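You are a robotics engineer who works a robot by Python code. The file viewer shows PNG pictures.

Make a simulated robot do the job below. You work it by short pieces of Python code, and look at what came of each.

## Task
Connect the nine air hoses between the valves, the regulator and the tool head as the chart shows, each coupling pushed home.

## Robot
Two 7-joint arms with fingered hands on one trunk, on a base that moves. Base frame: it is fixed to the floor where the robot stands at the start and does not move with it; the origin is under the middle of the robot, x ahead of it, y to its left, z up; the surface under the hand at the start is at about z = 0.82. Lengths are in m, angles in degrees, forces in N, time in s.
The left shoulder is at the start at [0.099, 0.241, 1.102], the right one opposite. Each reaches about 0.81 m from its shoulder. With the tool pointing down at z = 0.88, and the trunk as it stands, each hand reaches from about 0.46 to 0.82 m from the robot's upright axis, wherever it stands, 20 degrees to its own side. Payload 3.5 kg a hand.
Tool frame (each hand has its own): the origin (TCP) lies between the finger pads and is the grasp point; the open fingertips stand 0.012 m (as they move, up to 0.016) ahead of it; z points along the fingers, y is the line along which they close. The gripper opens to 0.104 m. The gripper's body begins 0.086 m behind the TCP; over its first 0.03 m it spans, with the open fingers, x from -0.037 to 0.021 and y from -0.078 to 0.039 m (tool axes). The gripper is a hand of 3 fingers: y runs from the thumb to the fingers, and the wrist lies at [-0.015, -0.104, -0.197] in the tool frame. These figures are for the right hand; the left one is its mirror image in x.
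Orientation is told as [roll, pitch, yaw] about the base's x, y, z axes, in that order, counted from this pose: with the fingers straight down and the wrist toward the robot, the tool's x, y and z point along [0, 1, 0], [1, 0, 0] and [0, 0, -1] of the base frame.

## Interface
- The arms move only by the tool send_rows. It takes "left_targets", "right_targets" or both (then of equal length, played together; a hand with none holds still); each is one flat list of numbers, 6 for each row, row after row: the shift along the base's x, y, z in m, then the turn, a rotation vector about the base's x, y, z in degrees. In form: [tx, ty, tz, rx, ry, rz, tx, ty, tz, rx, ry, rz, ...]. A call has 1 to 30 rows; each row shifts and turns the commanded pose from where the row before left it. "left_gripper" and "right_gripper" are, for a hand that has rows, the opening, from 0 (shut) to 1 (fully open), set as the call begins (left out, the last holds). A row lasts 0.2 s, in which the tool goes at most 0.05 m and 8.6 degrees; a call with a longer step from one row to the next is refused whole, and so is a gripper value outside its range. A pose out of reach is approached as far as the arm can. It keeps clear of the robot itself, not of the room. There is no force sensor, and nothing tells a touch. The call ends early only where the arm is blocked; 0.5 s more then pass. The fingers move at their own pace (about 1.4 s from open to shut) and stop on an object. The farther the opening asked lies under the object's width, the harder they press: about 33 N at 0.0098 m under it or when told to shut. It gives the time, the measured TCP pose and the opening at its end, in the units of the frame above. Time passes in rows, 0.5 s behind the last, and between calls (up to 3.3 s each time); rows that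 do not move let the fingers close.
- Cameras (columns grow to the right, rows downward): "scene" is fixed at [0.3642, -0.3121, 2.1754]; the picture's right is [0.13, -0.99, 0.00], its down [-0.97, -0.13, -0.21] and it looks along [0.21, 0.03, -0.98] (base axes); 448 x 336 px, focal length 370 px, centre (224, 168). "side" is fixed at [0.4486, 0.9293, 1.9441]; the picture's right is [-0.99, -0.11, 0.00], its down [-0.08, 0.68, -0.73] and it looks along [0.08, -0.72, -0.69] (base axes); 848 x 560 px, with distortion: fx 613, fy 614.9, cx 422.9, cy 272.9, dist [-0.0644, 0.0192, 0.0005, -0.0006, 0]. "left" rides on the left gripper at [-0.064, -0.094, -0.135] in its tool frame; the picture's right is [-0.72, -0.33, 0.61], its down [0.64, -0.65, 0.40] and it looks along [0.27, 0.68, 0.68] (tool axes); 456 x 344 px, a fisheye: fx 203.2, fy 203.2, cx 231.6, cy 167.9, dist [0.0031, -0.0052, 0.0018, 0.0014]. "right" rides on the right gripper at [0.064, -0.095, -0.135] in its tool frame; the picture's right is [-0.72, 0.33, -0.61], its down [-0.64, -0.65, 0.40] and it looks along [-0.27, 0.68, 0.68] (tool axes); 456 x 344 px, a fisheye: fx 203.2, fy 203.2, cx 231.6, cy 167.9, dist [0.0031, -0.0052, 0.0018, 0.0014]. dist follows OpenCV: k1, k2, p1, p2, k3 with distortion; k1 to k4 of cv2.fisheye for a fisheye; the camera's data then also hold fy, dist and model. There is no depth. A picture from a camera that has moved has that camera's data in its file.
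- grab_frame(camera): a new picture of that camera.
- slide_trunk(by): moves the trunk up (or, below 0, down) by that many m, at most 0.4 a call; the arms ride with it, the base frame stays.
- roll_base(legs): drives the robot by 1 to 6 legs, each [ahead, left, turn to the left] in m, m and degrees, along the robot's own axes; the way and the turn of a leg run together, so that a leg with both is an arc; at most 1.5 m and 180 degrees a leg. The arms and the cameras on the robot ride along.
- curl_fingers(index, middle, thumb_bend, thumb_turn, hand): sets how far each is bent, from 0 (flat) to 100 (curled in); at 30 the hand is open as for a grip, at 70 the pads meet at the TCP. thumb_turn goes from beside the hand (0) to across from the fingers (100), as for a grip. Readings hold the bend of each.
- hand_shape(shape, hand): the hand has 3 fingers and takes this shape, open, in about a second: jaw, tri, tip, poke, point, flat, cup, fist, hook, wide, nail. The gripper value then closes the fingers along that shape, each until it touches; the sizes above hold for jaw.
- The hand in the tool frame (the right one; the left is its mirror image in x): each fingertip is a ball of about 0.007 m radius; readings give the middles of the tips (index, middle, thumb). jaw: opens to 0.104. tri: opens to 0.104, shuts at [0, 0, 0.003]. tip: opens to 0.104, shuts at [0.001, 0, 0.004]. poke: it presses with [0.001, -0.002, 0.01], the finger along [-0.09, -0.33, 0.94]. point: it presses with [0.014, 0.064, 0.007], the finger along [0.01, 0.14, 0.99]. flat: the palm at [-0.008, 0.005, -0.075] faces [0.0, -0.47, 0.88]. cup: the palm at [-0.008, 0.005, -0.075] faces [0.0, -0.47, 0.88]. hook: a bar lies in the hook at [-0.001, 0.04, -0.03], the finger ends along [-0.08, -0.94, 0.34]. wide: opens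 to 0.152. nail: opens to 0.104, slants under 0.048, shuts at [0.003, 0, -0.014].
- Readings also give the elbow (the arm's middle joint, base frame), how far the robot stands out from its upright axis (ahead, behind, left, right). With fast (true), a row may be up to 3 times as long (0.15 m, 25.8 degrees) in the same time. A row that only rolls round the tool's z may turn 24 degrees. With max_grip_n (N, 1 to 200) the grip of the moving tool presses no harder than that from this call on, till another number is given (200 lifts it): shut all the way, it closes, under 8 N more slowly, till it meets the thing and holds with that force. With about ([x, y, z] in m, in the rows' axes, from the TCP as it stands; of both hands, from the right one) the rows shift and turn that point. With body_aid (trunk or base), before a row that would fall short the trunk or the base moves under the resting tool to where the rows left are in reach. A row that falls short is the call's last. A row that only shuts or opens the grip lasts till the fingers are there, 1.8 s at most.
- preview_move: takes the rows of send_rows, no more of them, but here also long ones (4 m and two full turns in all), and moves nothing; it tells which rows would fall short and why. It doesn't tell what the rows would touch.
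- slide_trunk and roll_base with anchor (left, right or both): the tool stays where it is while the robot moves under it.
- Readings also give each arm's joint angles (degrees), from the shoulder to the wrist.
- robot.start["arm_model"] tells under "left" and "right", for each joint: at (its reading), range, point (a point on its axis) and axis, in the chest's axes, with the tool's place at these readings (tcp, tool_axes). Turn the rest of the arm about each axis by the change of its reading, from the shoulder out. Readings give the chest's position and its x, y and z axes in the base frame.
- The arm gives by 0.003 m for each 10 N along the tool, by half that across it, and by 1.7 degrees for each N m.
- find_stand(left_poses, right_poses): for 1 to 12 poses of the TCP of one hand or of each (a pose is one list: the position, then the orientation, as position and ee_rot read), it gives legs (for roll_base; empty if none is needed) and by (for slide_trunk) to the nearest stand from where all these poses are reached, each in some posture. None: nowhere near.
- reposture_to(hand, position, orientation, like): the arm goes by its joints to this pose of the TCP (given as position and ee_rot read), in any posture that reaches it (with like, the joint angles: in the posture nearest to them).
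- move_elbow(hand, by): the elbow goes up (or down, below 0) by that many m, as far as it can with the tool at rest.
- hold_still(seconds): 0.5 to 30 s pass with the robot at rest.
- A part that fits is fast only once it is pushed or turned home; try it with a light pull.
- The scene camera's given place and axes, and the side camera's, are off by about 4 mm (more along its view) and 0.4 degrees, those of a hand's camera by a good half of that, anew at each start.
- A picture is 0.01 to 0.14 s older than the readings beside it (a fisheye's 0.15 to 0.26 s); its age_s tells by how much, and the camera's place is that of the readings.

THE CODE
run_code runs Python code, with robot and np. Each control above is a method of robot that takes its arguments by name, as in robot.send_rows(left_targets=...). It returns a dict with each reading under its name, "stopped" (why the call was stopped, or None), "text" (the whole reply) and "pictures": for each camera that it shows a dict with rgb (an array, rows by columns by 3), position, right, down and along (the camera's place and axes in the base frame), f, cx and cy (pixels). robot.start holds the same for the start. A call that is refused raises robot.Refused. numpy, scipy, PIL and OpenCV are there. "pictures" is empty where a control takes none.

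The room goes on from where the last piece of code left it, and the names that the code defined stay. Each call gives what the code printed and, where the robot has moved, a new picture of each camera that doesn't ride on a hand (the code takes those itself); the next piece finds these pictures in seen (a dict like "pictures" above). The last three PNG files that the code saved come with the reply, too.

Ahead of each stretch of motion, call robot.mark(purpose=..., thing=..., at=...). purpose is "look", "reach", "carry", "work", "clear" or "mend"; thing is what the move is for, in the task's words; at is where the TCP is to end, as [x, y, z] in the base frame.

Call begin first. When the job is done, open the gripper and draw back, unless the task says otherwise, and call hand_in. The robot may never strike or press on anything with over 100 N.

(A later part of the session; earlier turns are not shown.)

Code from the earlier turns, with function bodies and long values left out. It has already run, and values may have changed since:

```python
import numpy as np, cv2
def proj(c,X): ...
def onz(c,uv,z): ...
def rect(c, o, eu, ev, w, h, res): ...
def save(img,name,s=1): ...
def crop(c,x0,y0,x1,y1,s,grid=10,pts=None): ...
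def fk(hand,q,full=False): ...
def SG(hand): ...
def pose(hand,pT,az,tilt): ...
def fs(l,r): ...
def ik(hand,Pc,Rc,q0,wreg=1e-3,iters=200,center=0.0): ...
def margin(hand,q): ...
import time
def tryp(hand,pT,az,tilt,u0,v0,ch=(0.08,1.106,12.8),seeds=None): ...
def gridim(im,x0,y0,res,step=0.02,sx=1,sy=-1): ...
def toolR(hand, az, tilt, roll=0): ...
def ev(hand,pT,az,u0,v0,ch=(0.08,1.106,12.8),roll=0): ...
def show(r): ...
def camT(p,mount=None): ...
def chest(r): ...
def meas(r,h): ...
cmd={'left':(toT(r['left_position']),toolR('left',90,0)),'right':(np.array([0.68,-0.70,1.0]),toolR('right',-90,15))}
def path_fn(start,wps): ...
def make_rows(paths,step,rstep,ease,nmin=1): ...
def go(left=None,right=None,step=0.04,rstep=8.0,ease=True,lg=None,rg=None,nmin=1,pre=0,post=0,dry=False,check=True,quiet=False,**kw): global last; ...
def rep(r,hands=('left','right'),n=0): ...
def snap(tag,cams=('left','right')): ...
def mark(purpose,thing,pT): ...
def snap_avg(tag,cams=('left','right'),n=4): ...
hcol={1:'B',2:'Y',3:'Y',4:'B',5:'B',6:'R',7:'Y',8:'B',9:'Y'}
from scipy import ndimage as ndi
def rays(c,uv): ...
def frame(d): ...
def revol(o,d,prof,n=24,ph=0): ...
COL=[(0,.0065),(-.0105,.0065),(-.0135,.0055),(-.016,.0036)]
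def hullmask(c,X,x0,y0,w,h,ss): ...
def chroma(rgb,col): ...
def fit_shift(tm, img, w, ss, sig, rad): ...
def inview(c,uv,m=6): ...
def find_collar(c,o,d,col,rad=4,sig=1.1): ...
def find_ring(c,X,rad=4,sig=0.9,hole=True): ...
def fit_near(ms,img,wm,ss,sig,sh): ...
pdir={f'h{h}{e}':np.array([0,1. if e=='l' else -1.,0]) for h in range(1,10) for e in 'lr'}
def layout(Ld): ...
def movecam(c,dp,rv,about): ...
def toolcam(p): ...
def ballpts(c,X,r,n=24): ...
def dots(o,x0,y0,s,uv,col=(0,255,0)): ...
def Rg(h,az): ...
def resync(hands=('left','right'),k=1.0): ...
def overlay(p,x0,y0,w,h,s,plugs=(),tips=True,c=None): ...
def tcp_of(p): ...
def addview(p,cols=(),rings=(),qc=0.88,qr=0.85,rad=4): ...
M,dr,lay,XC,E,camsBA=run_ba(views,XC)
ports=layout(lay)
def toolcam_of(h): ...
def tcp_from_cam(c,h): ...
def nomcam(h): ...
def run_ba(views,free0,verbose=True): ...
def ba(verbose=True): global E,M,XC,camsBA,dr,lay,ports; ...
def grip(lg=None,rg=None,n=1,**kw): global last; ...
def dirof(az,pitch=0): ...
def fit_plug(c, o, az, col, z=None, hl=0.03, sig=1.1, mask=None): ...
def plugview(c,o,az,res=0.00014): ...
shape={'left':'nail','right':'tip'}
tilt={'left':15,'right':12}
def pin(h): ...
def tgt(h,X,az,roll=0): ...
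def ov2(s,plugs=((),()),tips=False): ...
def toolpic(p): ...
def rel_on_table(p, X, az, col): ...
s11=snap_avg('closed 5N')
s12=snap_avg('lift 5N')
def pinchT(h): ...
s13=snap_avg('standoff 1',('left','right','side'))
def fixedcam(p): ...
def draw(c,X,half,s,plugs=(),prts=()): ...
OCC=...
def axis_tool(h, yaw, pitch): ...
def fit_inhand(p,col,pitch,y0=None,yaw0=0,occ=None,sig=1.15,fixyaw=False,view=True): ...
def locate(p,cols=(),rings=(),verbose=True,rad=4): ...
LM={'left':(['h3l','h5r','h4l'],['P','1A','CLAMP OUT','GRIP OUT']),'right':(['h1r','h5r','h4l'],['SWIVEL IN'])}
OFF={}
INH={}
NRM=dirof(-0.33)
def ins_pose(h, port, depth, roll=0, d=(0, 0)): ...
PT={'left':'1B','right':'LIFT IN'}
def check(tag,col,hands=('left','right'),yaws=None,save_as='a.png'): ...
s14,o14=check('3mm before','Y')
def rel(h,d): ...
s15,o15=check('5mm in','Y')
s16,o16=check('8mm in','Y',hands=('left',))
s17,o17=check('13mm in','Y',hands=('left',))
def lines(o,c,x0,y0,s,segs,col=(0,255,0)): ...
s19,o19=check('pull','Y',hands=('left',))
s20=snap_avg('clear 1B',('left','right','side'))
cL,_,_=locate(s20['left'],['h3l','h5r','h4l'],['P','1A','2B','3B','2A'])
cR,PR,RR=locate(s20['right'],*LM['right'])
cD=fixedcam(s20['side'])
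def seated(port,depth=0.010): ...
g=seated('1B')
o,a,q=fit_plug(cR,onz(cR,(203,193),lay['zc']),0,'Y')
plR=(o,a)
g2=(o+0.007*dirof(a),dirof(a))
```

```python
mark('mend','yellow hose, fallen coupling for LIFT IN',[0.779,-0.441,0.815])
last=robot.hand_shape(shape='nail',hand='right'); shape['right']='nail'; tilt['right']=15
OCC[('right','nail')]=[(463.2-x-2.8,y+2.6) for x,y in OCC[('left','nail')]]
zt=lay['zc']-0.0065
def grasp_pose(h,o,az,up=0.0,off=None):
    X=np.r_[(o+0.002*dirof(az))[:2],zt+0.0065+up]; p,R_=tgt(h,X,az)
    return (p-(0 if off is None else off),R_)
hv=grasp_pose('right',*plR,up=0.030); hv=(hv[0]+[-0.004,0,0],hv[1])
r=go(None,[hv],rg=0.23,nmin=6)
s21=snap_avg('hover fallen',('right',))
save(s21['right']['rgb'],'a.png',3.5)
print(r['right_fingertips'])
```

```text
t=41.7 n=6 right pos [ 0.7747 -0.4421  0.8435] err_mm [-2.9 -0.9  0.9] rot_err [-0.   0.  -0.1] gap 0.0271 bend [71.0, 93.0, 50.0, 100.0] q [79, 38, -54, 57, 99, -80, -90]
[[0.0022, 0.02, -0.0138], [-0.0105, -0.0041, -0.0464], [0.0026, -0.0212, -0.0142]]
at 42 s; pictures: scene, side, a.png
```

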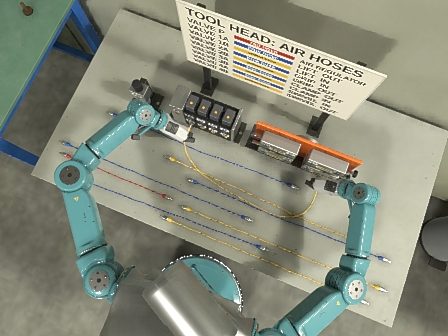

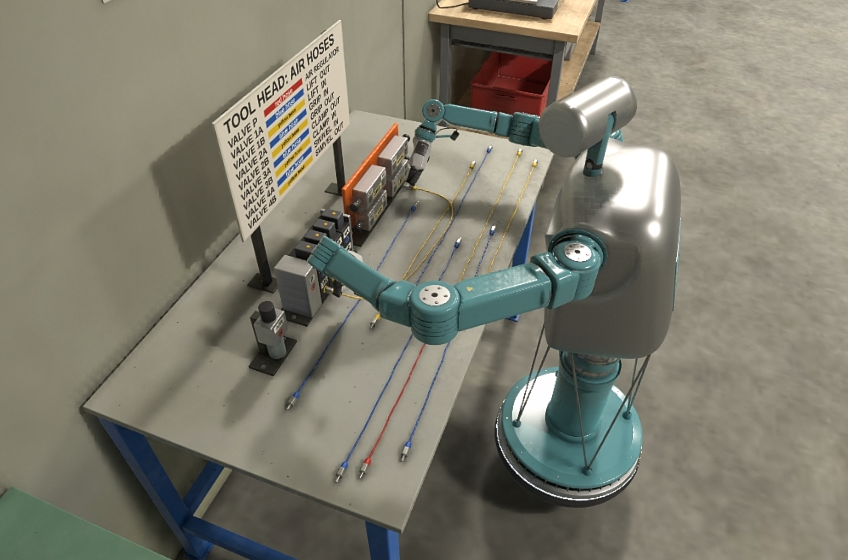

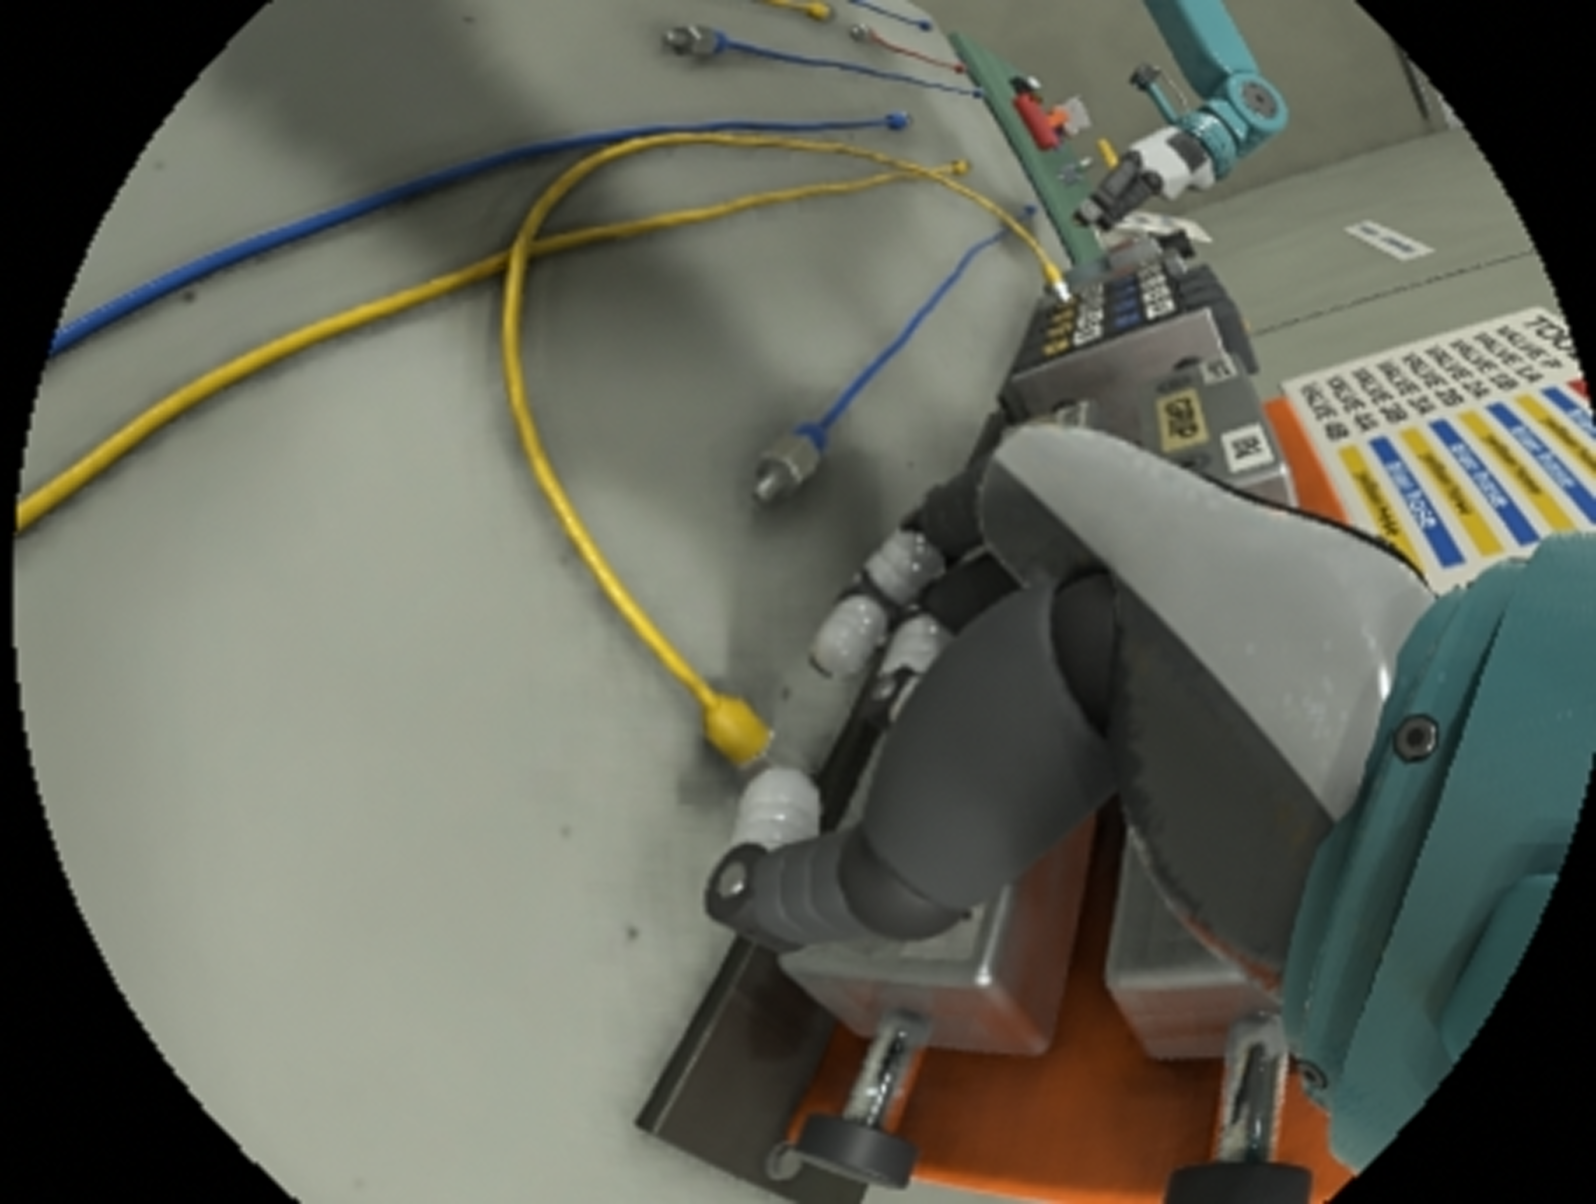

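```python
def faceview(c,v0,z0,w,h,res=0.0002,prts=None):
    uf=lambda v: lay['uf']+lay['slope']*(v+0.15)
    im=rect(c,[uf(v0),v0,z0],[-lay['slope'],-1,0],[0,0,-1],w,h,res); im=(255*(im/255.)**0.7).astype(np.uint8)
    im=gridim(im,v0,z0,res,step=0.01,sx=-1)
    for n,X in ports.items():
        for r_ in(0.010,0.003): cv2.circle(im,(int(round((v0-X[1])/res)),int(round((z0-X[2])/res))),int(r_/res),(0,255,0),1)
    return im
c21,P21,R21=locate(s21['right'],['h1r','h5r','h4l','h3l'],['GRIP OUT'])
c14=o14['right'][0]
save(np.hstack([faceview(c,-0.42,0.985,0.10,0.165) for c in(cR,c21,camsBA['p2'])]),'a.png')
o,a,q=fit_plug(c21,plR[0],plR[1],'Y'); print(o,a,q); save(plugview(c21,o,a),'b.png')
```

```text
right tcp [ 0.7763 -0.4432  0.8427] -cmd [-1.3 -2.   0.1] rot [-0.   0.1 -0.2] {'h1r': [0.0, 0.6], 'h5r': [-0.1, 0.1]}
[ 0.7734 -0.4419  0.8257] 6.245577672195191 0.9652678022395124
at 42 s; pictures: a.png, b.png
```

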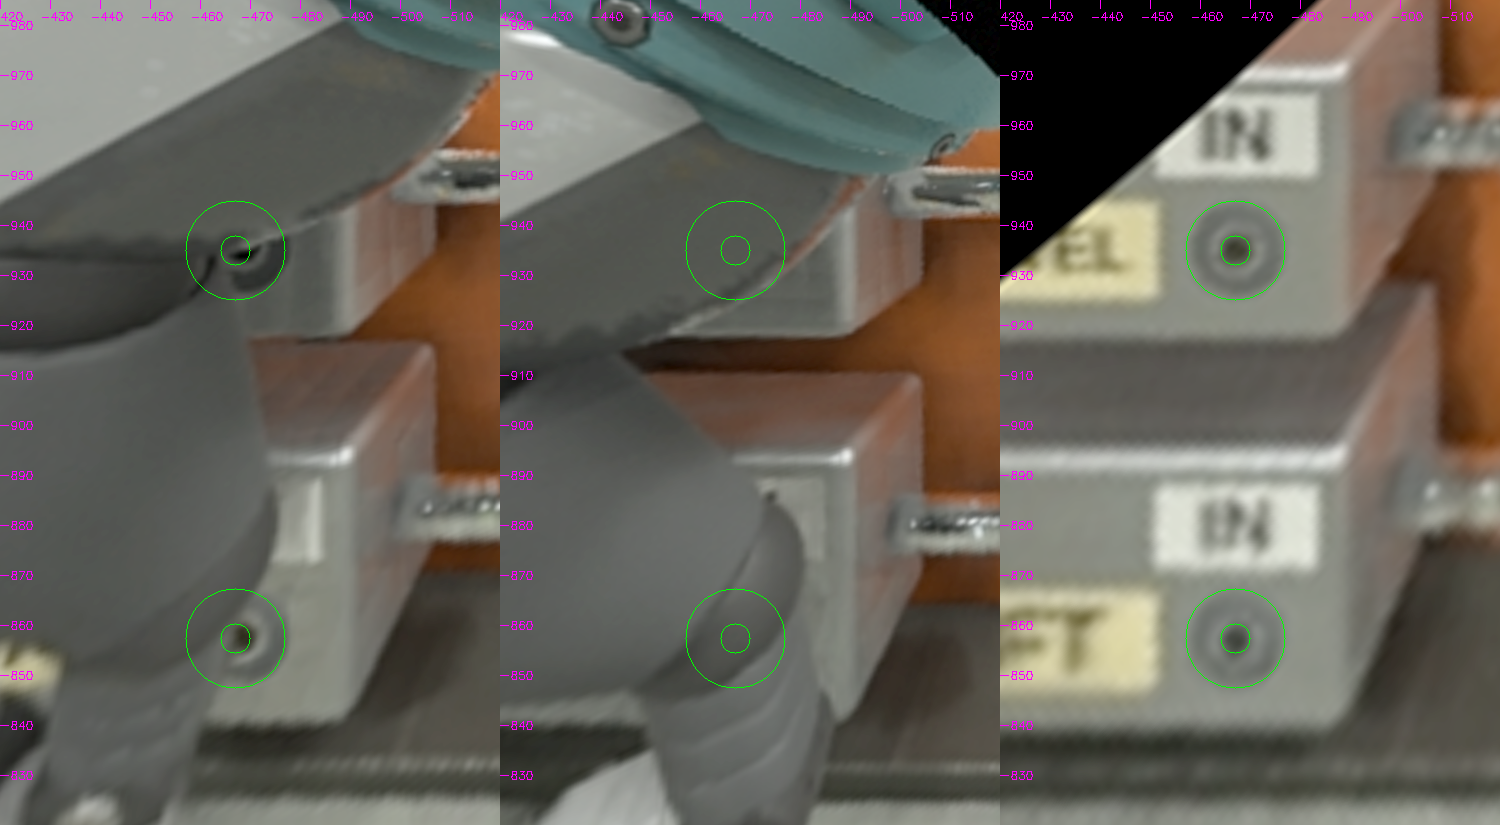

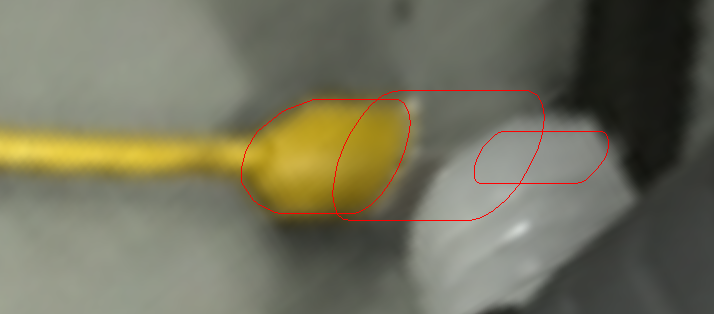

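```python
off=P21-cmd['right'][0]; off[2]=0
r=go(None,[grasp_pose('right',o,a,up=-0.0005,off=off)],step=0.012)
r=grip(None,0,max_grip_n=6)
s22=snap_avg('closed fallen',('right',))
r=go(None,rel('right',[-3,0,16]),step=0.0085,ease=False)
s23=snap_avg('lifted fallen',('right',))
ims=[]
for s in(s22,s23):
    f=fit_inhand(s['right'],'Y',15); print(f['off'].round(2),'yaw %.1f hose %.1f q %.3f'%(f['yaw'],f['hose'],f['q'])); ims.append(f['img'])
save(np.hstack(ims),'a.png',1.5); print(last['right_fingertips'])
```

```text
t=42.7 n=3 right pos [ 0.7829 -0.4376  0.8154] err_mm [0.1 1.4 3.3] rot_err [ 0.3  0.  -0.1] gap 0.025 bend [72.0, 93.0, 50.0, 100.0] q [78, 35, -54, 52, 99, -78, -95]
t=43.5 n=0 right pos [ 0.7826 -0.4368  0.8159] err_mm [-0.2  2.1  3.8] rot_err [ 0.4  0.  -0.1] gap 0.0136 bend [74.0, 93.0, 50.0, 100.0] q [78, 35, -54, 52, 99, -78, -94]
   tips [[0.0028, 0.0122, -0.0142], [-0.0089, -0.0037, -0.0463], [0.0031, -0.015, -0.0147]]
t=44.3 n=2 right pos [ 0.7772 -0.4384  0.8275] err_mm [-2.6  0.5 -0.6] rot_err [0.1 0.2 0.2] gap 0.0087 bend [74.0, 96.0, 50.0, 100.0] q [78, 36, -54, 55, 99, -80, -92]
[0.06 0.   1.41] yaw -7.8 hose -0.2 q 0.979
[-0.33 -0.    2.31] yaw -15.8 hose -9.0 q 0.968
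[[0.0042, 0.0113, -0.0129], [-0.0092, -0.0033, -0.0536], [0.0023, -0.0141, -0.0149]]
at 44 s; pictures: scene, side, a.png
```

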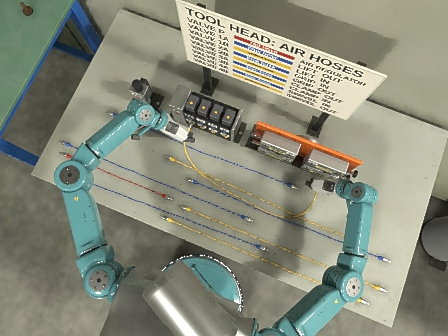

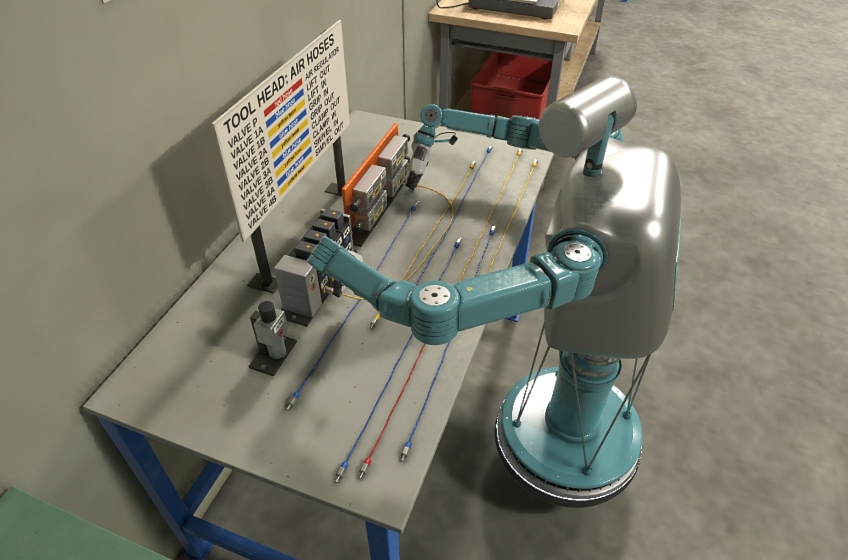

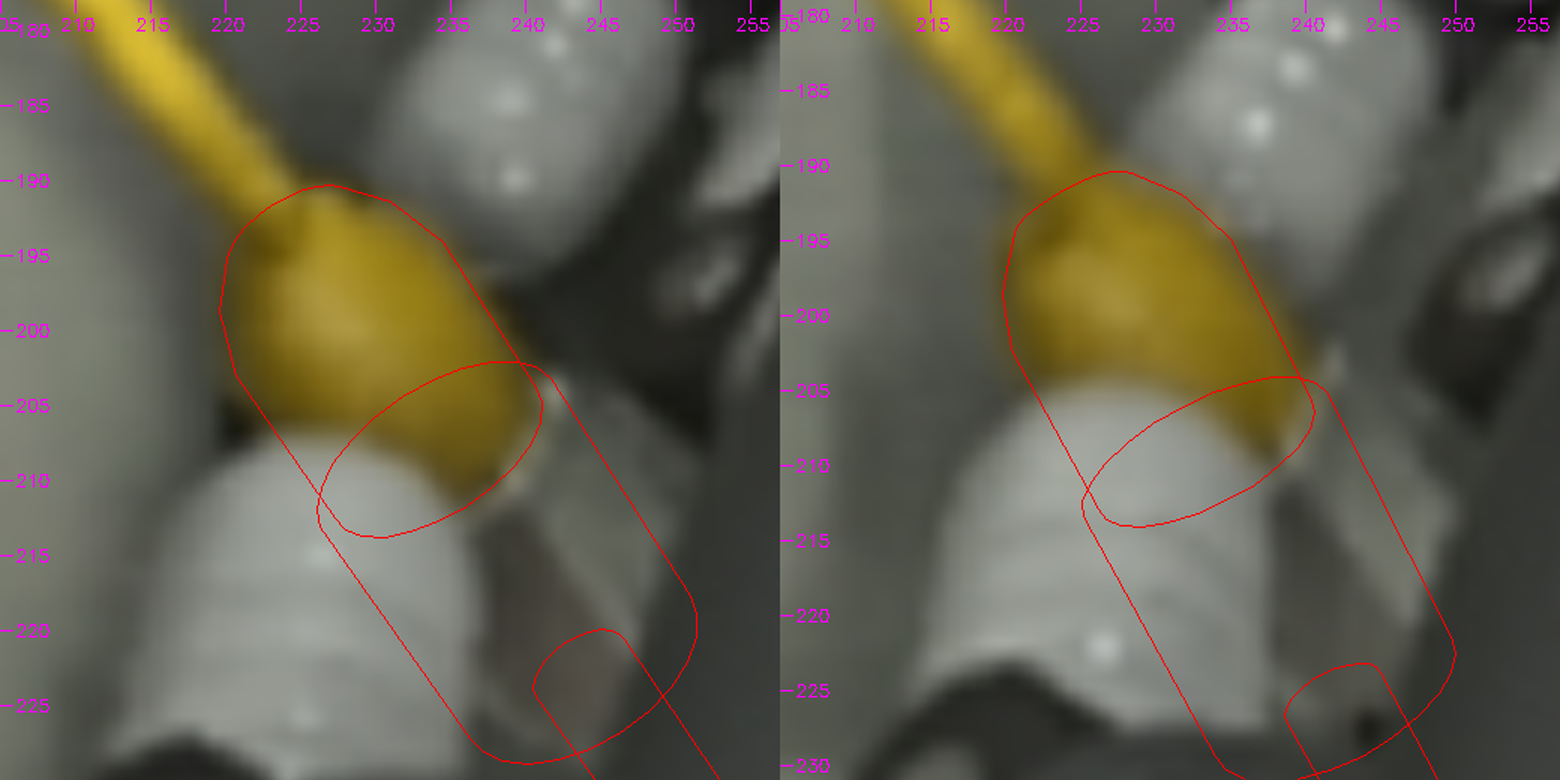

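```python
WIN={'left':[(218.5,200.5),(220.3,206),(220,217),(216,218.5),(213.3,211),(211.8,205.5),(215,200)],
     'right':[(243,204),(241,209),(239.8,213),(239.8,222),(244.5,222),(247.5,213.5),(248.3,209.5),(246,205)]}
def hex_yaw(p,cen,pitch,shift=(0,0),plot=False):
    h=p['name']; c=toolpic(p); m=np.zeros((344*4,456*4),np.uint8); cv2.fillPoly(m,[np.round((np.array(WIN[h])+shift+0.5)*4).astype(np.int32)],1)
    yy,xx=np.nonzero(cv2.resize(m.astype(np.float32),(456,344),interpolation=cv2.INTER_AREA)>0.5)
    I=c['rgb'][yy,xx].astype(float).mean(1); I=np.sqrt(I); rd=rays(c,np.stack([xx,yy],1)); es=[]; ys=np.arange(-20,20.1,1)
    for y in ys:
        d=axis_tool(h,y,pitch); n=np.cross(rd,d); n/=np.linalg.norm(n,axis=1,keepdims=True); t=(n@(cen-c['position']))*1000; t=t-t.mean()
        k=np.arange(-12,12.1,1.0); A=np.exp(-0.5*((t[:,None]-k)/0.8)**2); A=np.hstack([A,((yy-yy.mean())/10)[:,None],np.ones((len(t),1))])
        w=np.linalg.solve(A.T@A+1e-2*np.eye(A.shape[1]),A.T@(I-I.mean())); es.append(((A@w-I+I.mean())**2).mean()/I.var())
    es=np.array(es); return ys[es.argmin()],es.min()
for s,h in[(s11,'left'),(s12,'left'),(s13,'left'),(s14,'left'),(s15,'left'),(s16,'left'),(s17,'left'),(s19,'left'),(s22,'right'),(s23,'right')]:
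    print(h,s[h]['tag'],hex_yaw(s[h],pin(h),15))
def gam(p): 
    q=dict(p); q['rgb']=np.clip(255*(p['rgb']/170.)**0.8,0,255).astype(np.uint8); return q
ims=[]
for s,h,x0 in[(s12,'left',205),(s14,'left',205),(s16,'left',205),(s22,'right',225),(s23,'right',225)]:
    o=crop(gam(s[h]),x0,190,x0+30,230,10,5); cv2.polylines(o,[np.round((np.array(WIN[h])-[x0,190])*10).astype(np.int32)],True,(0,255,0),1); ims.append(o)
save(np.hstack(ims),'a.png')
```

```text
left closed 5N (np.float64(-3.0), np.float64(0.0362977190292898))
left lift 5N (np.float64(1.0), np.float64(0.02258134252213104))
left standoff 1 (np.float64(-1.0), np.float64(0.039423800732211405))
left 3mm before (np.float64(1.0), np.float64(0.019792479305779515))
left 5mm in (np.float64(-4.0), np.float64(0.013978980145706707))
left 8mm in (np.float64(-4.0), np.float64(0.02257756856949141))
left 13mm in (np.float64(-4.0), np.float64(0.019499399000481338))
left pull (np.float64(-3.0), np.float64(0.012514147076323655))
right closed fallen (np.float64(-9.0), np.float64(0.05127960937944196))
right lifted fallen (np.float64(-9.0), np.float64(0.04942960996348433))
at 44 s; pictures: a.png
```

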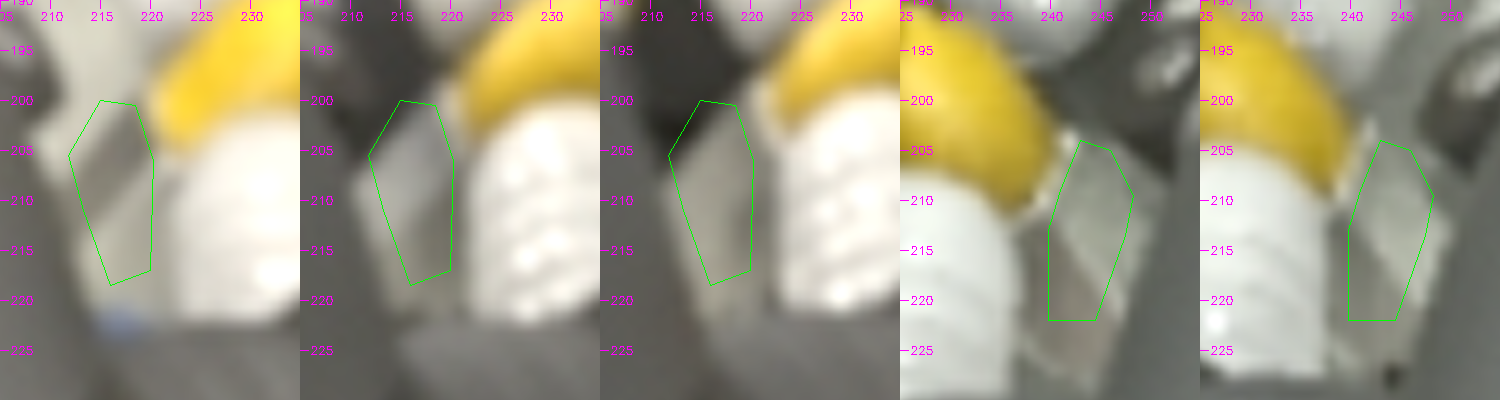

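```python
def inhand(p,col,pitch=None,yaw=None,verbose=True):
    h=p['name']; pitch=tilt[h] if pitch is None else pitch
    tips=np.array(p['read'][h+'_fingertips']); y0=0.5*((tips[0,1]+tips[2,1])/2-0.001)
    hy,e=hex_yaw(p,pin(h),pitch); y=hy if yaw is None else yaw
    f=fit_inhand(p,col,pitch,y0,yaw0=y,fixyaw=True,view=False)
    if verbose: print('  ',h,'in hand off',f['off'].round(1),'hexyaw %.0f (%.2f) hose %.1f q %.2f'%(hy,e,f['hose'],f['q']),'tips',(tips[[0,2]]*1000).round(1).tolist())
    return f['j'],f['d']
def check(tag,col,hands=('left','right'),save_as='a.png',yaw={},pitch={},update=True):
    s=snap_avg(tag,('left','right','side')); out={}
    for h in('left','right'): out[h]=locate(s[h],*LM[h],verbose=h in hands)
    cD=fixedcam(s['side']); rows=[]
    for h in hands:
        c,P_,R_=out[h]; oh='right' if h=='left' else 'left'
        j,d=inhand(s[h],col,pitch.get(h),yaw.get(h))
        if update: INH[h]=(j,d); OFF[h]=P_-cmd[h][0]
        g=(P_+R_@j,R_@d); nose=g[0]+0.031*g[1]; out[h+'_nose']=nose-ports[PT[h]]
        print('     nose-port',((nose-ports[PT[h]])*1000).round(1),'plug az %.1f el %.1f'%(np.degrees(np.arctan2(g[1][1],g[1][0])),np.degrees(np.arcsin(g[1][2]))))
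        rows.append(np.hstack([draw(gam(c),g[0],33,8,[g],[ports[PT[h]]]),draw(out[oh][0],g[0],22,12,[g],[ports[PT[h]]]),draw(cD,g[0],22,12,[g],[ports[PT[h]]])]))
    save(np.vstack(rows),save_as); return s,out
INH['right']=inhand(s23['right'],'Y',yaw=-8); OFF['right']=np.array([-0.0008,-0.001,0])
mark('carry','yellow hose coupling to LIFT IN',[0.775,-0.467,0.847])
t1=ins_pose('right','LIFT IN',-0.005)
print(cmd['right'][0],t1[0])
mid=((cmd['right'][0]+t1[0])/2+[-0.003,0,0.002],t1[1])
r=go(None,[mid,t1],step=0.01,rg=0,max_grip_n=10)
LM['left']=(['h3l','h5r','h4l'],['P','1A','2B','CLAMP OUT','GRIP OUT'])
s24,o24=check('before LIFT IN','Y',hands=('right',))
```

```text
right in hand off [0.3 0.  1.4] hexyaw -9 (0.05) hose -13.7 q 0.95 tips [[4.2, 11.3, -12.9], [2.3, -14.1, -14.9]]
[ 0.7798 -0.439   0.8281] [ 0.7742 -0.4638  0.8457]
t=45.6 n=5 right pos [ 0.7725 -0.4646  0.8463] err_mm [-1.7 -0.8  0.6] rot_err [0.1 0.1 0. ] gap 0.0083 bend [74.0, 99.0, 50.0, 100.0] q [80, 39, -53, 54, 100, -84, -95]
right tcp [ 0.7727 -0.4646  0.8452] -cmd [-1.5 -0.8 -0.5] rot [ 0.1  0.1 -0. ] {'h1r': [0.0, 0.5]}
   right in hand off [-1.   0.   3.8] hexyaw -10 (0.04) hose 11.2 q 0.94 tips [[4.7, 10.1, -13.8], [2.3, -14.1, -14.9]]
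     nose-port [-3.8 -1.1 -2.6] plug az -2.3 el -0.1
at 46 s; pictures: scene, side, a.png
```

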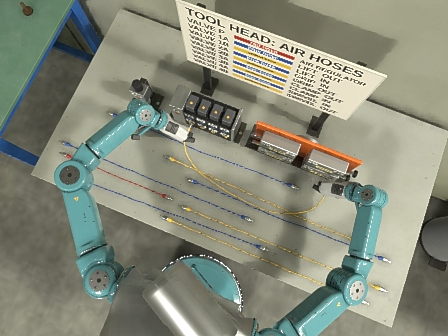

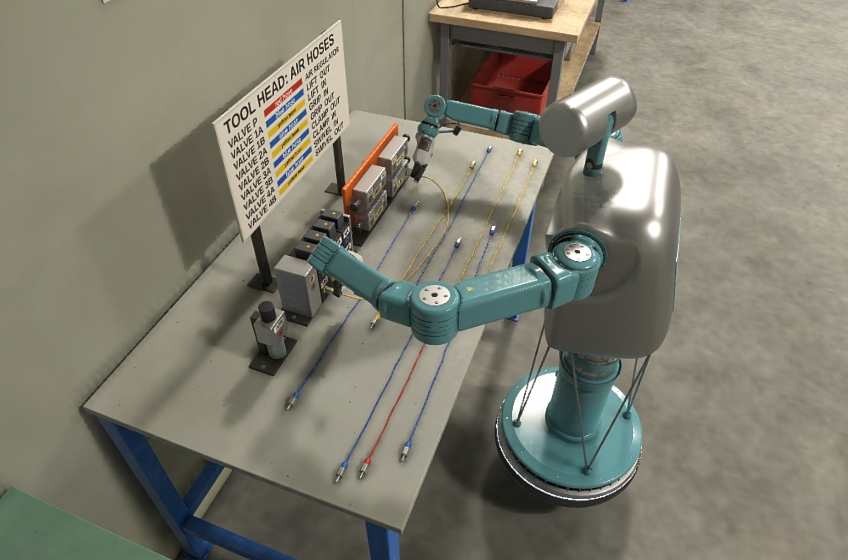

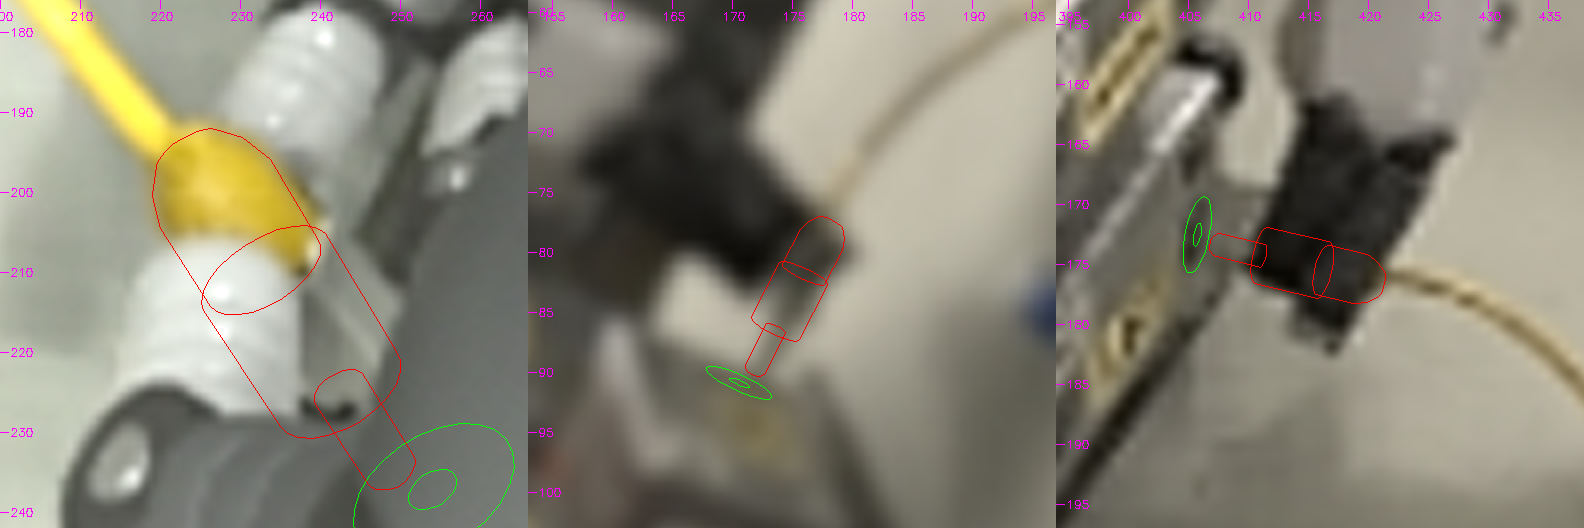

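```python
mark('work','yellow hose coupling into LIFT IN',[0.79,-0.463,0.848])
r=go(None,rel('right',[1.0,1.6,2.3])+rel('right',[8,1.6,2.3]),step=0.003,ease=False)
def inhand(p,col,pitch=None,yaw=None,verbose=True):
    h=p['name']; pitch=tilt[h] if pitch is None else pitch
    tips=np.array(p['read'][h+'_fingertips']); y0=0.8*(tips[0,1]+tips[2,1])/2-0.0002
    hy,e=hex_yaw(p,pin(h),pitch); y=hy if yaw is None else yaw
    f=fit_inhand(p,col,pitch,y0,yaw0=y,fixyaw=True,view=False)
    if verbose: print('  ',h,'in hand off',f['off'].round(1),'y0 %.1f hexyaw %.0f (%.2f) hose %.1f q %.2f'%(y0*1000,hy,e,f['hose'],f['q']),'tips',(tips[[0,2]]*1000).round(1).tolist())
    return f['j'],f['d']
s25,o25=check('4mm in LIFT IN','Y',hands=('right',),update=False)
```

```text
t=47.1 n=5 right pos [ 0.78   -0.4633  0.847 ] err_mm [-2.2 -1.1 -1. ] rot_err [-0.   0.2  0.1] gap 0.0083 bend [74.0, 99.0, 50.0, 100.0] q [81, 37, -53, 50, 99, -84, -97]
right tcp [ 0.7799 -0.464   0.8465] -cmd [-2.2 -1.8 -1.5] rot [-0.   0.1  0.1] {'h1r': [-0.1, 0.3]}
   right in hand off [0.9 0.  2.2] y0 -1.2 hexyaw 5 (0.04) hose -4.8 q 0.97 tips [[4.7, 10.1, -13.8], [3.1, -12.5, -15.2]]
     nose-port [ 0.2  9.  -0.2] plug az 12.8 el -0.1
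at 47 s; pictures: scene, side, a.png
```

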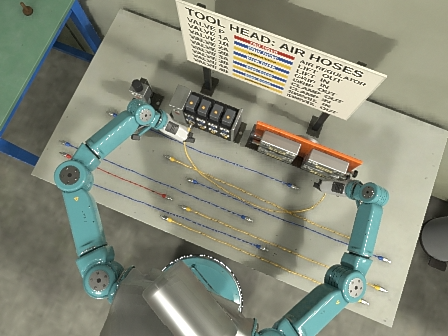

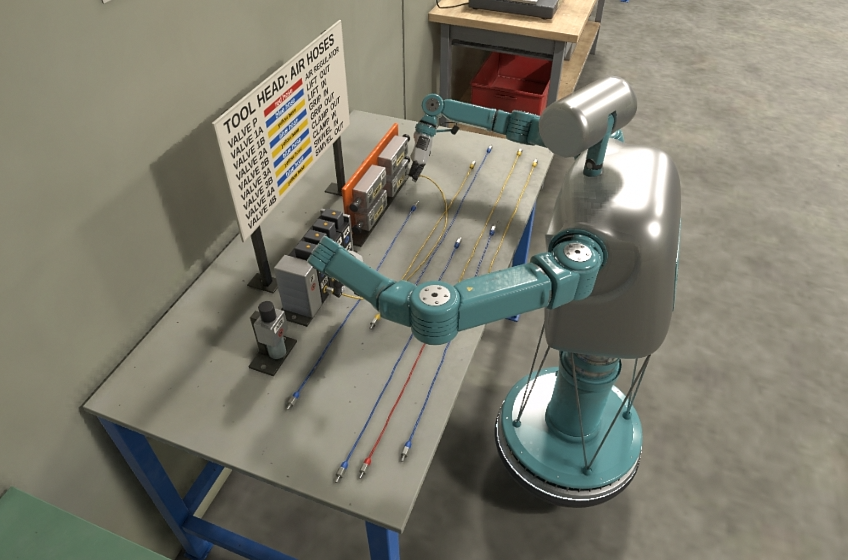

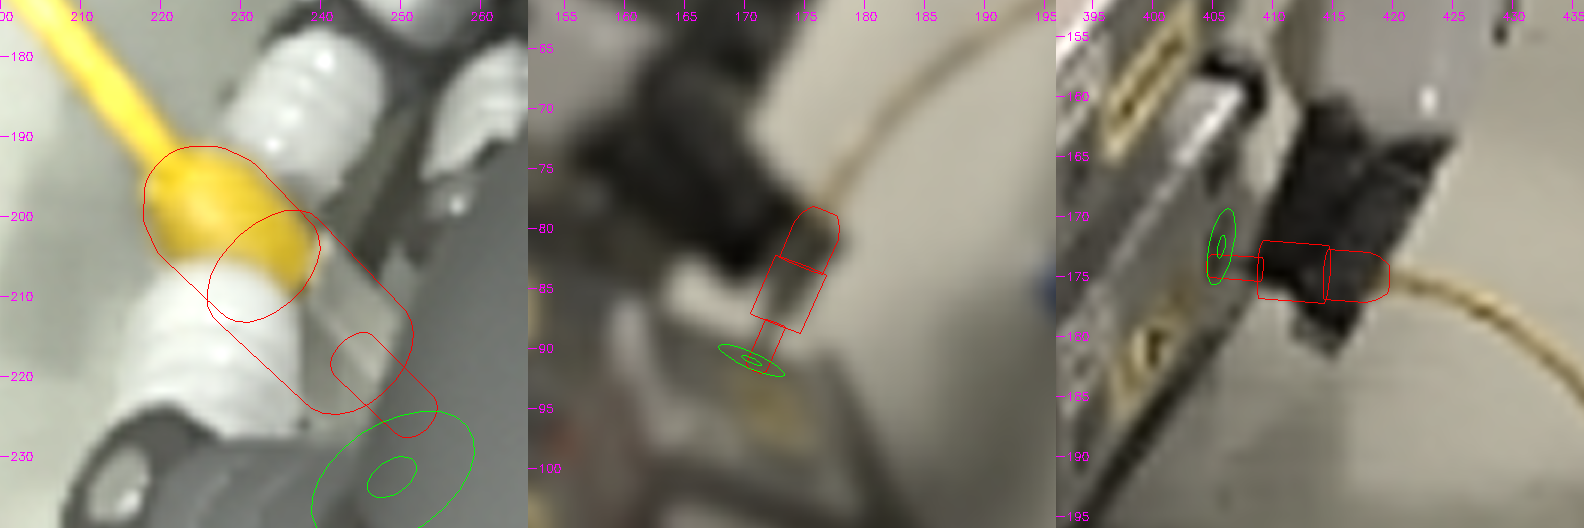

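```python
def enh(p,g=0.8,top=190):
    q=dict(p); q['rgb']=np.clip(255*(p['rgb']/float(top))**g,0,255).astype(np.uint8); return q
r1=np.hstack([crop(enh(s['right']),210,180,255,232,11.5,5) for s in(s23,s24,s25)])
r2=np.hstack([crop(enh(o['left'][0]),158,68,188,98,17.25,5) for o in(o24,o25)]+[crop(s25['side'],398,160,428,190,17.25,5)])
save(np.vstack([r1[:,:1550],r2[:,:1550]]),'a.png')
```

```text
at 47 s; pictures: a.png
```

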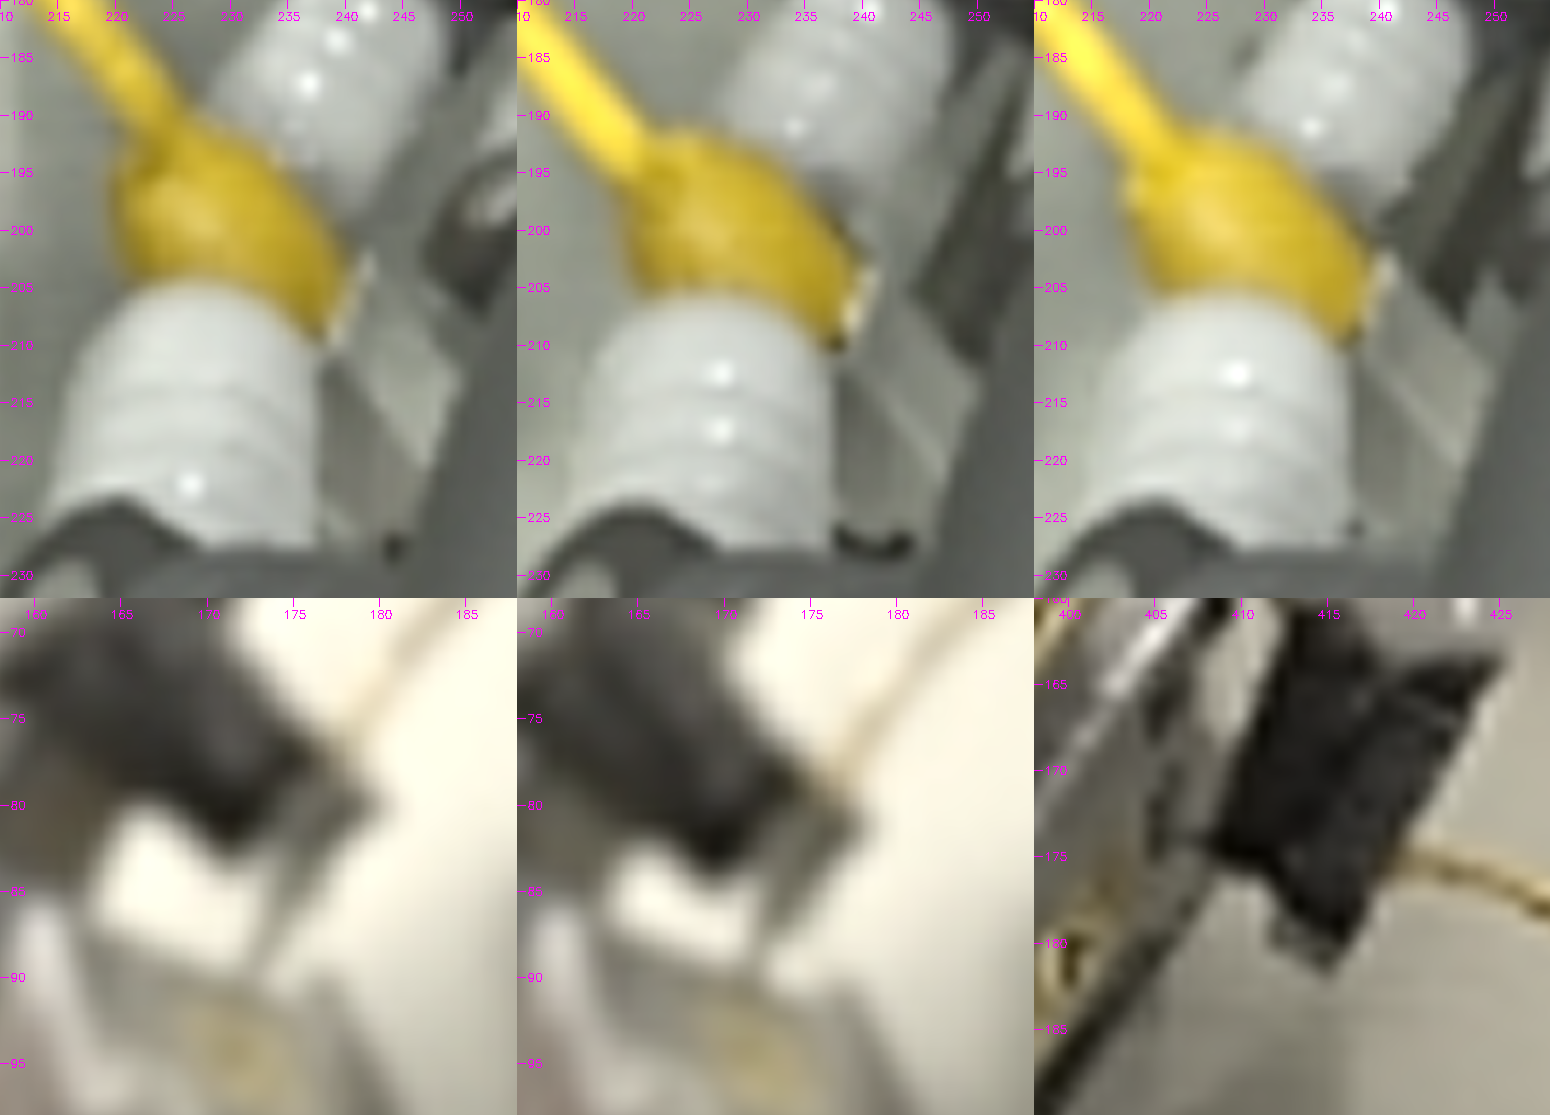

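```python
lib5=r'''
THUMB={'left':np.array([(223,205),(225,201.5),(230,199.5),(236,200),(240,203),(246,215),(252,230),(252,250),(180,250),(180,170),(192,178),(203,192),(208,201),(212.5,212),(215,222),(222,222),(222,211)])}
THUMB['right']=np.array([(237,210),(233,206.3),(228,204.6),(222,205.2),(218,209),(213,222),(206,235),(206,255),(280,255),(280,175),(262,190),(254,203),(250,213),(246,227),(238,227),(238,215)])
def plug_edges(c,j,d,roll):
    # sampled outline points with normals in the picture: list of (kind, uv, normal)
    h=c['hand']; up=np.array([0,0,-1.]); e1=np.cross(up,d); e1/=np.linalg.norm(e1); e2=np.cross(d,e1)
    out=[]; C=c['position']
    def line(A,B,n,kind,cen):
        uv=proj(c,np.linspace(A,B,n)); t=uv[-1]-uv[0]; t/=np.linalg.norm(t); nn=np.array([-t[1],t[0]])
        if nn@(uv.mean(0)-proj(c,cen))<0: nn=-nn
        out.append((kind,uv,np.tile(nn,(n,1))))
    a=np.radians(roll)+np.arange(6)*np.pi/3; V=0.0075*(np.cos(a)[:,None]*e1+np.sin(a)[:,None]*e2)
    Nf=V+np.roll(V,-1,0); vis=np.einsum('ij,ij->i',Nf,C-(j+Nf/2))>0
    for k in range(6):
        if vis[k] or vis[k-1]: line(j+V[k]+0.002*d,j+V[k]+0.016*d,12,'ridge' if vis[k] and vis[k-1] else 'sil',j+0.009*d)
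    return out
def sample(img,uv): return ndi.map_coordinates(img,[uv[...,1],uv[...,0]],order=3,mode='nearest',prefilter=False)
'''
exec(lib5)
def hexwire(o,c,x0,y0,s,j,d,roll,col=(255,0,0)):
    c=dict(c); c['hand']=0
    for k,uv,n in plug_edges(c,j,d,roll): cv2.polylines(o,[np.round((uv-[x0,y0])*s).astype(np.int32)],False,col,1)
    hl=cv2.convexHull(np.round((proj(c,revol(j,d,COL))-[x0,y0])*s).astype(np.int32)); cv2.polylines(o,[hl],True,col,1)
    return o
def edge_scan(p,col,pitch,y0,yaws=np.arange(-10,10.1,2.0),verbose=False):
    h=p['name']; c=toolpic(p); c['hand']=h
    g=np.sqrt(p['rgb'].astype(np.float32).mean(2)); g=ndi.spline_filter(g,3)
    om=np.zeros((344,456),np.uint8); cv2.fillPoly(om,[np.round(THUMB[h]).astype(np.int32)],1); free=ndi.distance_transform_edt(om==0)
    f0=fit_inhand(p,col,pitch,y0,yaw0=0,fixyaw=True,view=False); piv=f0['j']-0.009*f0['d']; res=[]
    for y in np.arange(-12,12.1,0.5):
        d=axis_tool(h,y,pitch); j=piv+0.009*d; best=(0,0)
        for roll in np.arange(0,60,3.0):
            sc=0
            for k,uv,n in plug_edges(c,j,d,roll):
                ok=ndi.map_coordinates(free,[uv[:,1],uv[:,0]],order=1)>1.8
                if ok.sum()<3: continue
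                a,b,m=sample(g,uv[ok]+0.9*n[ok]),sample(g,uv[ok]-0.9*n[ok]),sample(g,uv[ok])
                e=abs((a-b).mean())+(max((2*m-a-b).mean(),0)*1.5 if k=='ridge' else 0)
                sc+=np.sqrt(e)*min(ok.sum(),6)/6
            if sc>best[0]: best=(sc,roll)
        res.append((y,)+best)
    res=np.array(res); i=res[:,1].argmax(); d=axis_tool(h,res[i,0],pitch)
    return piv+0.009*d,d,res[i,0],res[i,2],res
ims=[]; t=time.time()
for s,h in[(s11,'left'),(s12,'left'),(s14,'left'),(s16,'left'),(s22,'right'),(s23,'right'),(s24,'right'),(s25,'right')]:
    p=s[h]; j,d,y,roll,res=edge_scan(p,'Y',15,-0.0012); print(h,p['tag'],y,roll,np.round(res[::4,1],2))
    x0=205 if h=='left' else 215
    ims.append(hexwire(crop(enh(p),x0,183,x0+40,230,10,5),toolpic(p),x0,183,10,j,d,roll))
save(np.vstack([np.hstack(ims[:4]),np.hstack(ims[4:])]),'a.png'); print(time.time()-t)
```

```text
left closed 5N 11.5 45.0 [1.53 1.4  1.4  1.47 1.58 1.68 1.88 2.01 2.18 2.46 2.7  3.   3.05]
left lift 5N 7.5 45.0 [1.73 1.61 1.96 2.26 2.49 2.63 2.69 2.86 3.06 3.28 3.49 3.35 3.03]
left 3mm before 7.5 45.0 [1.48 1.33 1.66 1.89 2.13 2.38 2.56 3.07 3.66 4.3  4.39 4.16 3.75]
left 8mm in 6.0 45.0 [1.16 1.31 1.5  1.74 1.98 2.21 2.91 3.6  4.15 4.41 4.27 3.91 3.18]
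right closed fallen 11.5 18.0 [1.93 2.   2.08 2.16 2.25 2.28 2.91 3.11 3.14 3.01 3.07 3.38 3.52]
right lifted fallen 1.5 15.0 [1.6  1.63 1.98 2.22 2.4  2.47 2.82 3.19 3.02 2.73 2.81 3.01 2.94]
right before LIFT IN 4.5 15.0 [1.35 1.47 1.29 1.65 1.93 2.19 2.43 3.06 3.67 3.62 3.27 2.64 2.57]
right 4mm in LIFT IN 7.0 15.0 [1.38 1.45 1.34 1.57 1.84 2.16 2.44 2.64 3.68 4.24 4.17 3.68 2.9 ]
15.001257419586182
at 47 s; pictures: a.png
```

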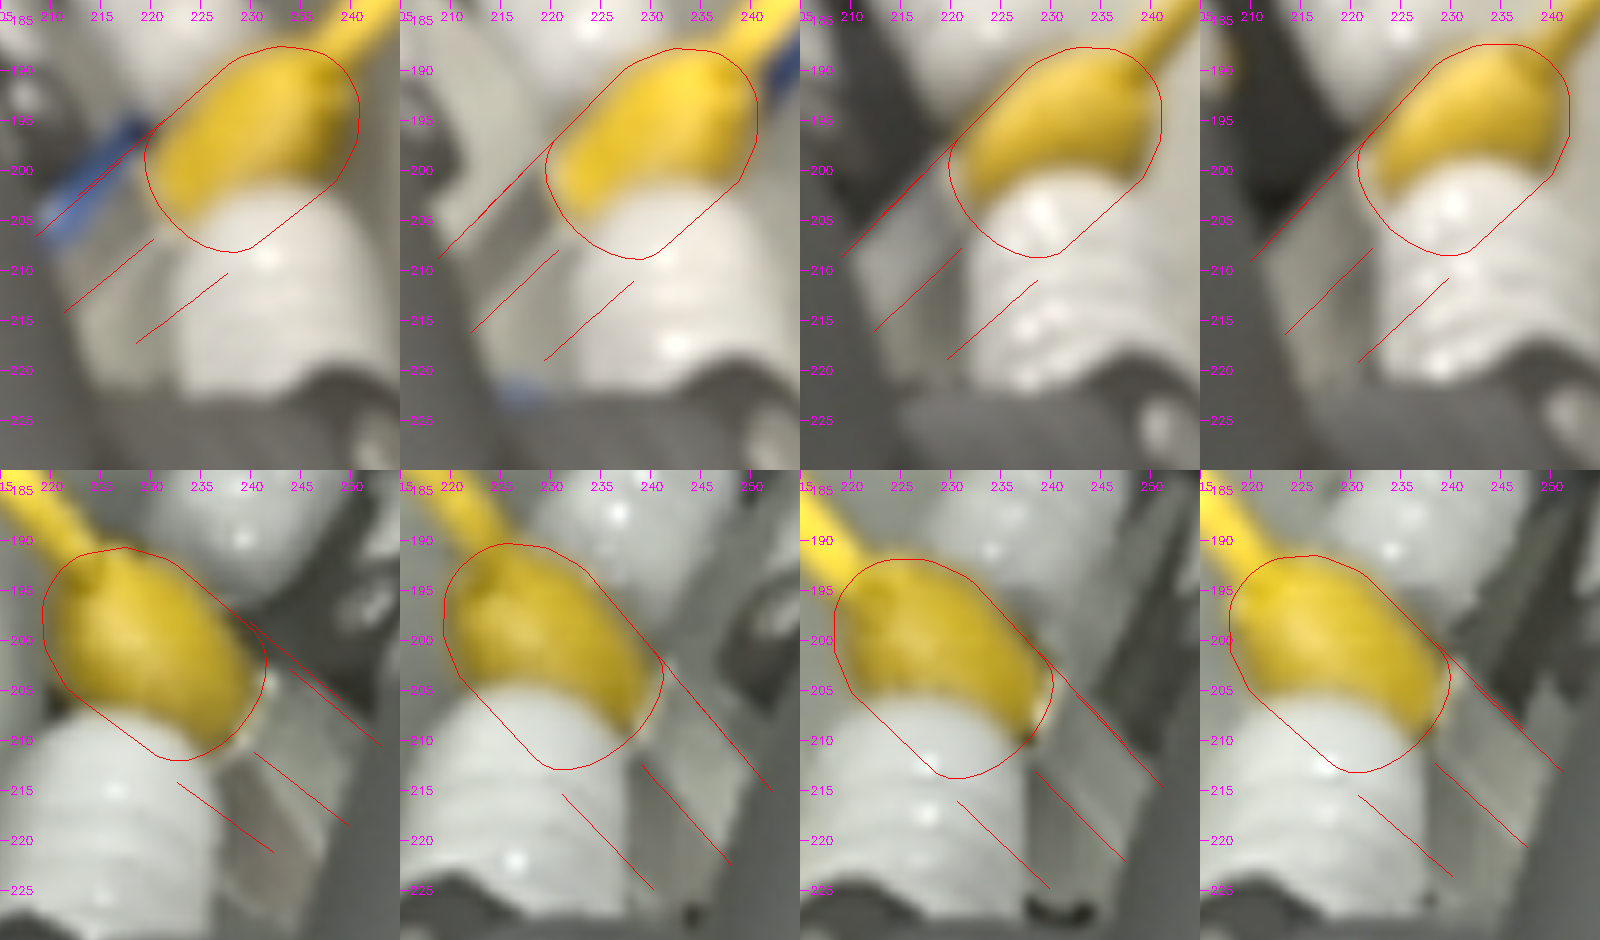

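```python
ims=[]
for vn,n in[('p22','h3r'),('p8','h3r'),('p29','h3l'),('p7','h4l')]:
    c=enh(camsBA[vn],1.0,220); o,a,q=fit_plug(camsBA[vn],XC[n],np.degrees(np.arctan2(pdir[n][1],pdir[n][0])),hcol[int(n[1])]); print(vn,o,a,q)
    d,e1,e2=frame(dirof(a)); j=o+0.007*d
    # picture in the plane through the axis that faces the camera
    w=c['position']-j; w-=d*(w@d); w/=np.linalg.norm(w); ev=np.cross(d,w); print('  view angle to axis',np.degrees(np.arccos((c['position']-j)@d/np.linalg.norm(c['position']-j))),'dist',np.linalg.norm(c['position']-j),'elev',np.degrees(np.arcsin(w[2])))
    ims.append(gridim(rect(c,j-0.025*d-0.014*ev,d,ev,0.062,0.028,0.00008),-0.025,-0.014,0.00008,step=0.002,sy=1))
save(np.vstack([np.hstack(ims[:2]),np.hstack(ims[2:])]),'a.png')
```

```text
p22 [ 0.6401 -0.6178  0.8257] -90.60418987135586 0.9613710070625681
  view angle to axis 88.01310214392008 dist 0.1276142884769006 elev 75.58029549108153
p8 [ 0.6401 -0.618   0.8257] -90.19052714589068 0.9630686168912996
  view angle to axis 89.7372288132609 dist 0.12240600807714758 elev 74.2072784889375
p29 [0.6655 0.095  0.8255] 86.89053387883034 0.9814894973644909
  view angle to axis 63.08707394508858 dist 0.15521103696549687 elev 86.36828797965177
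p7 [ 0.6176 -0.0162  0.8256] 86.92651838170971 0.9648997088637659
  view angle to axis 124.22942798752943 dist 0.14502356998807167 elev 85.84529089514264
at 47 s; pictures: a.png
```

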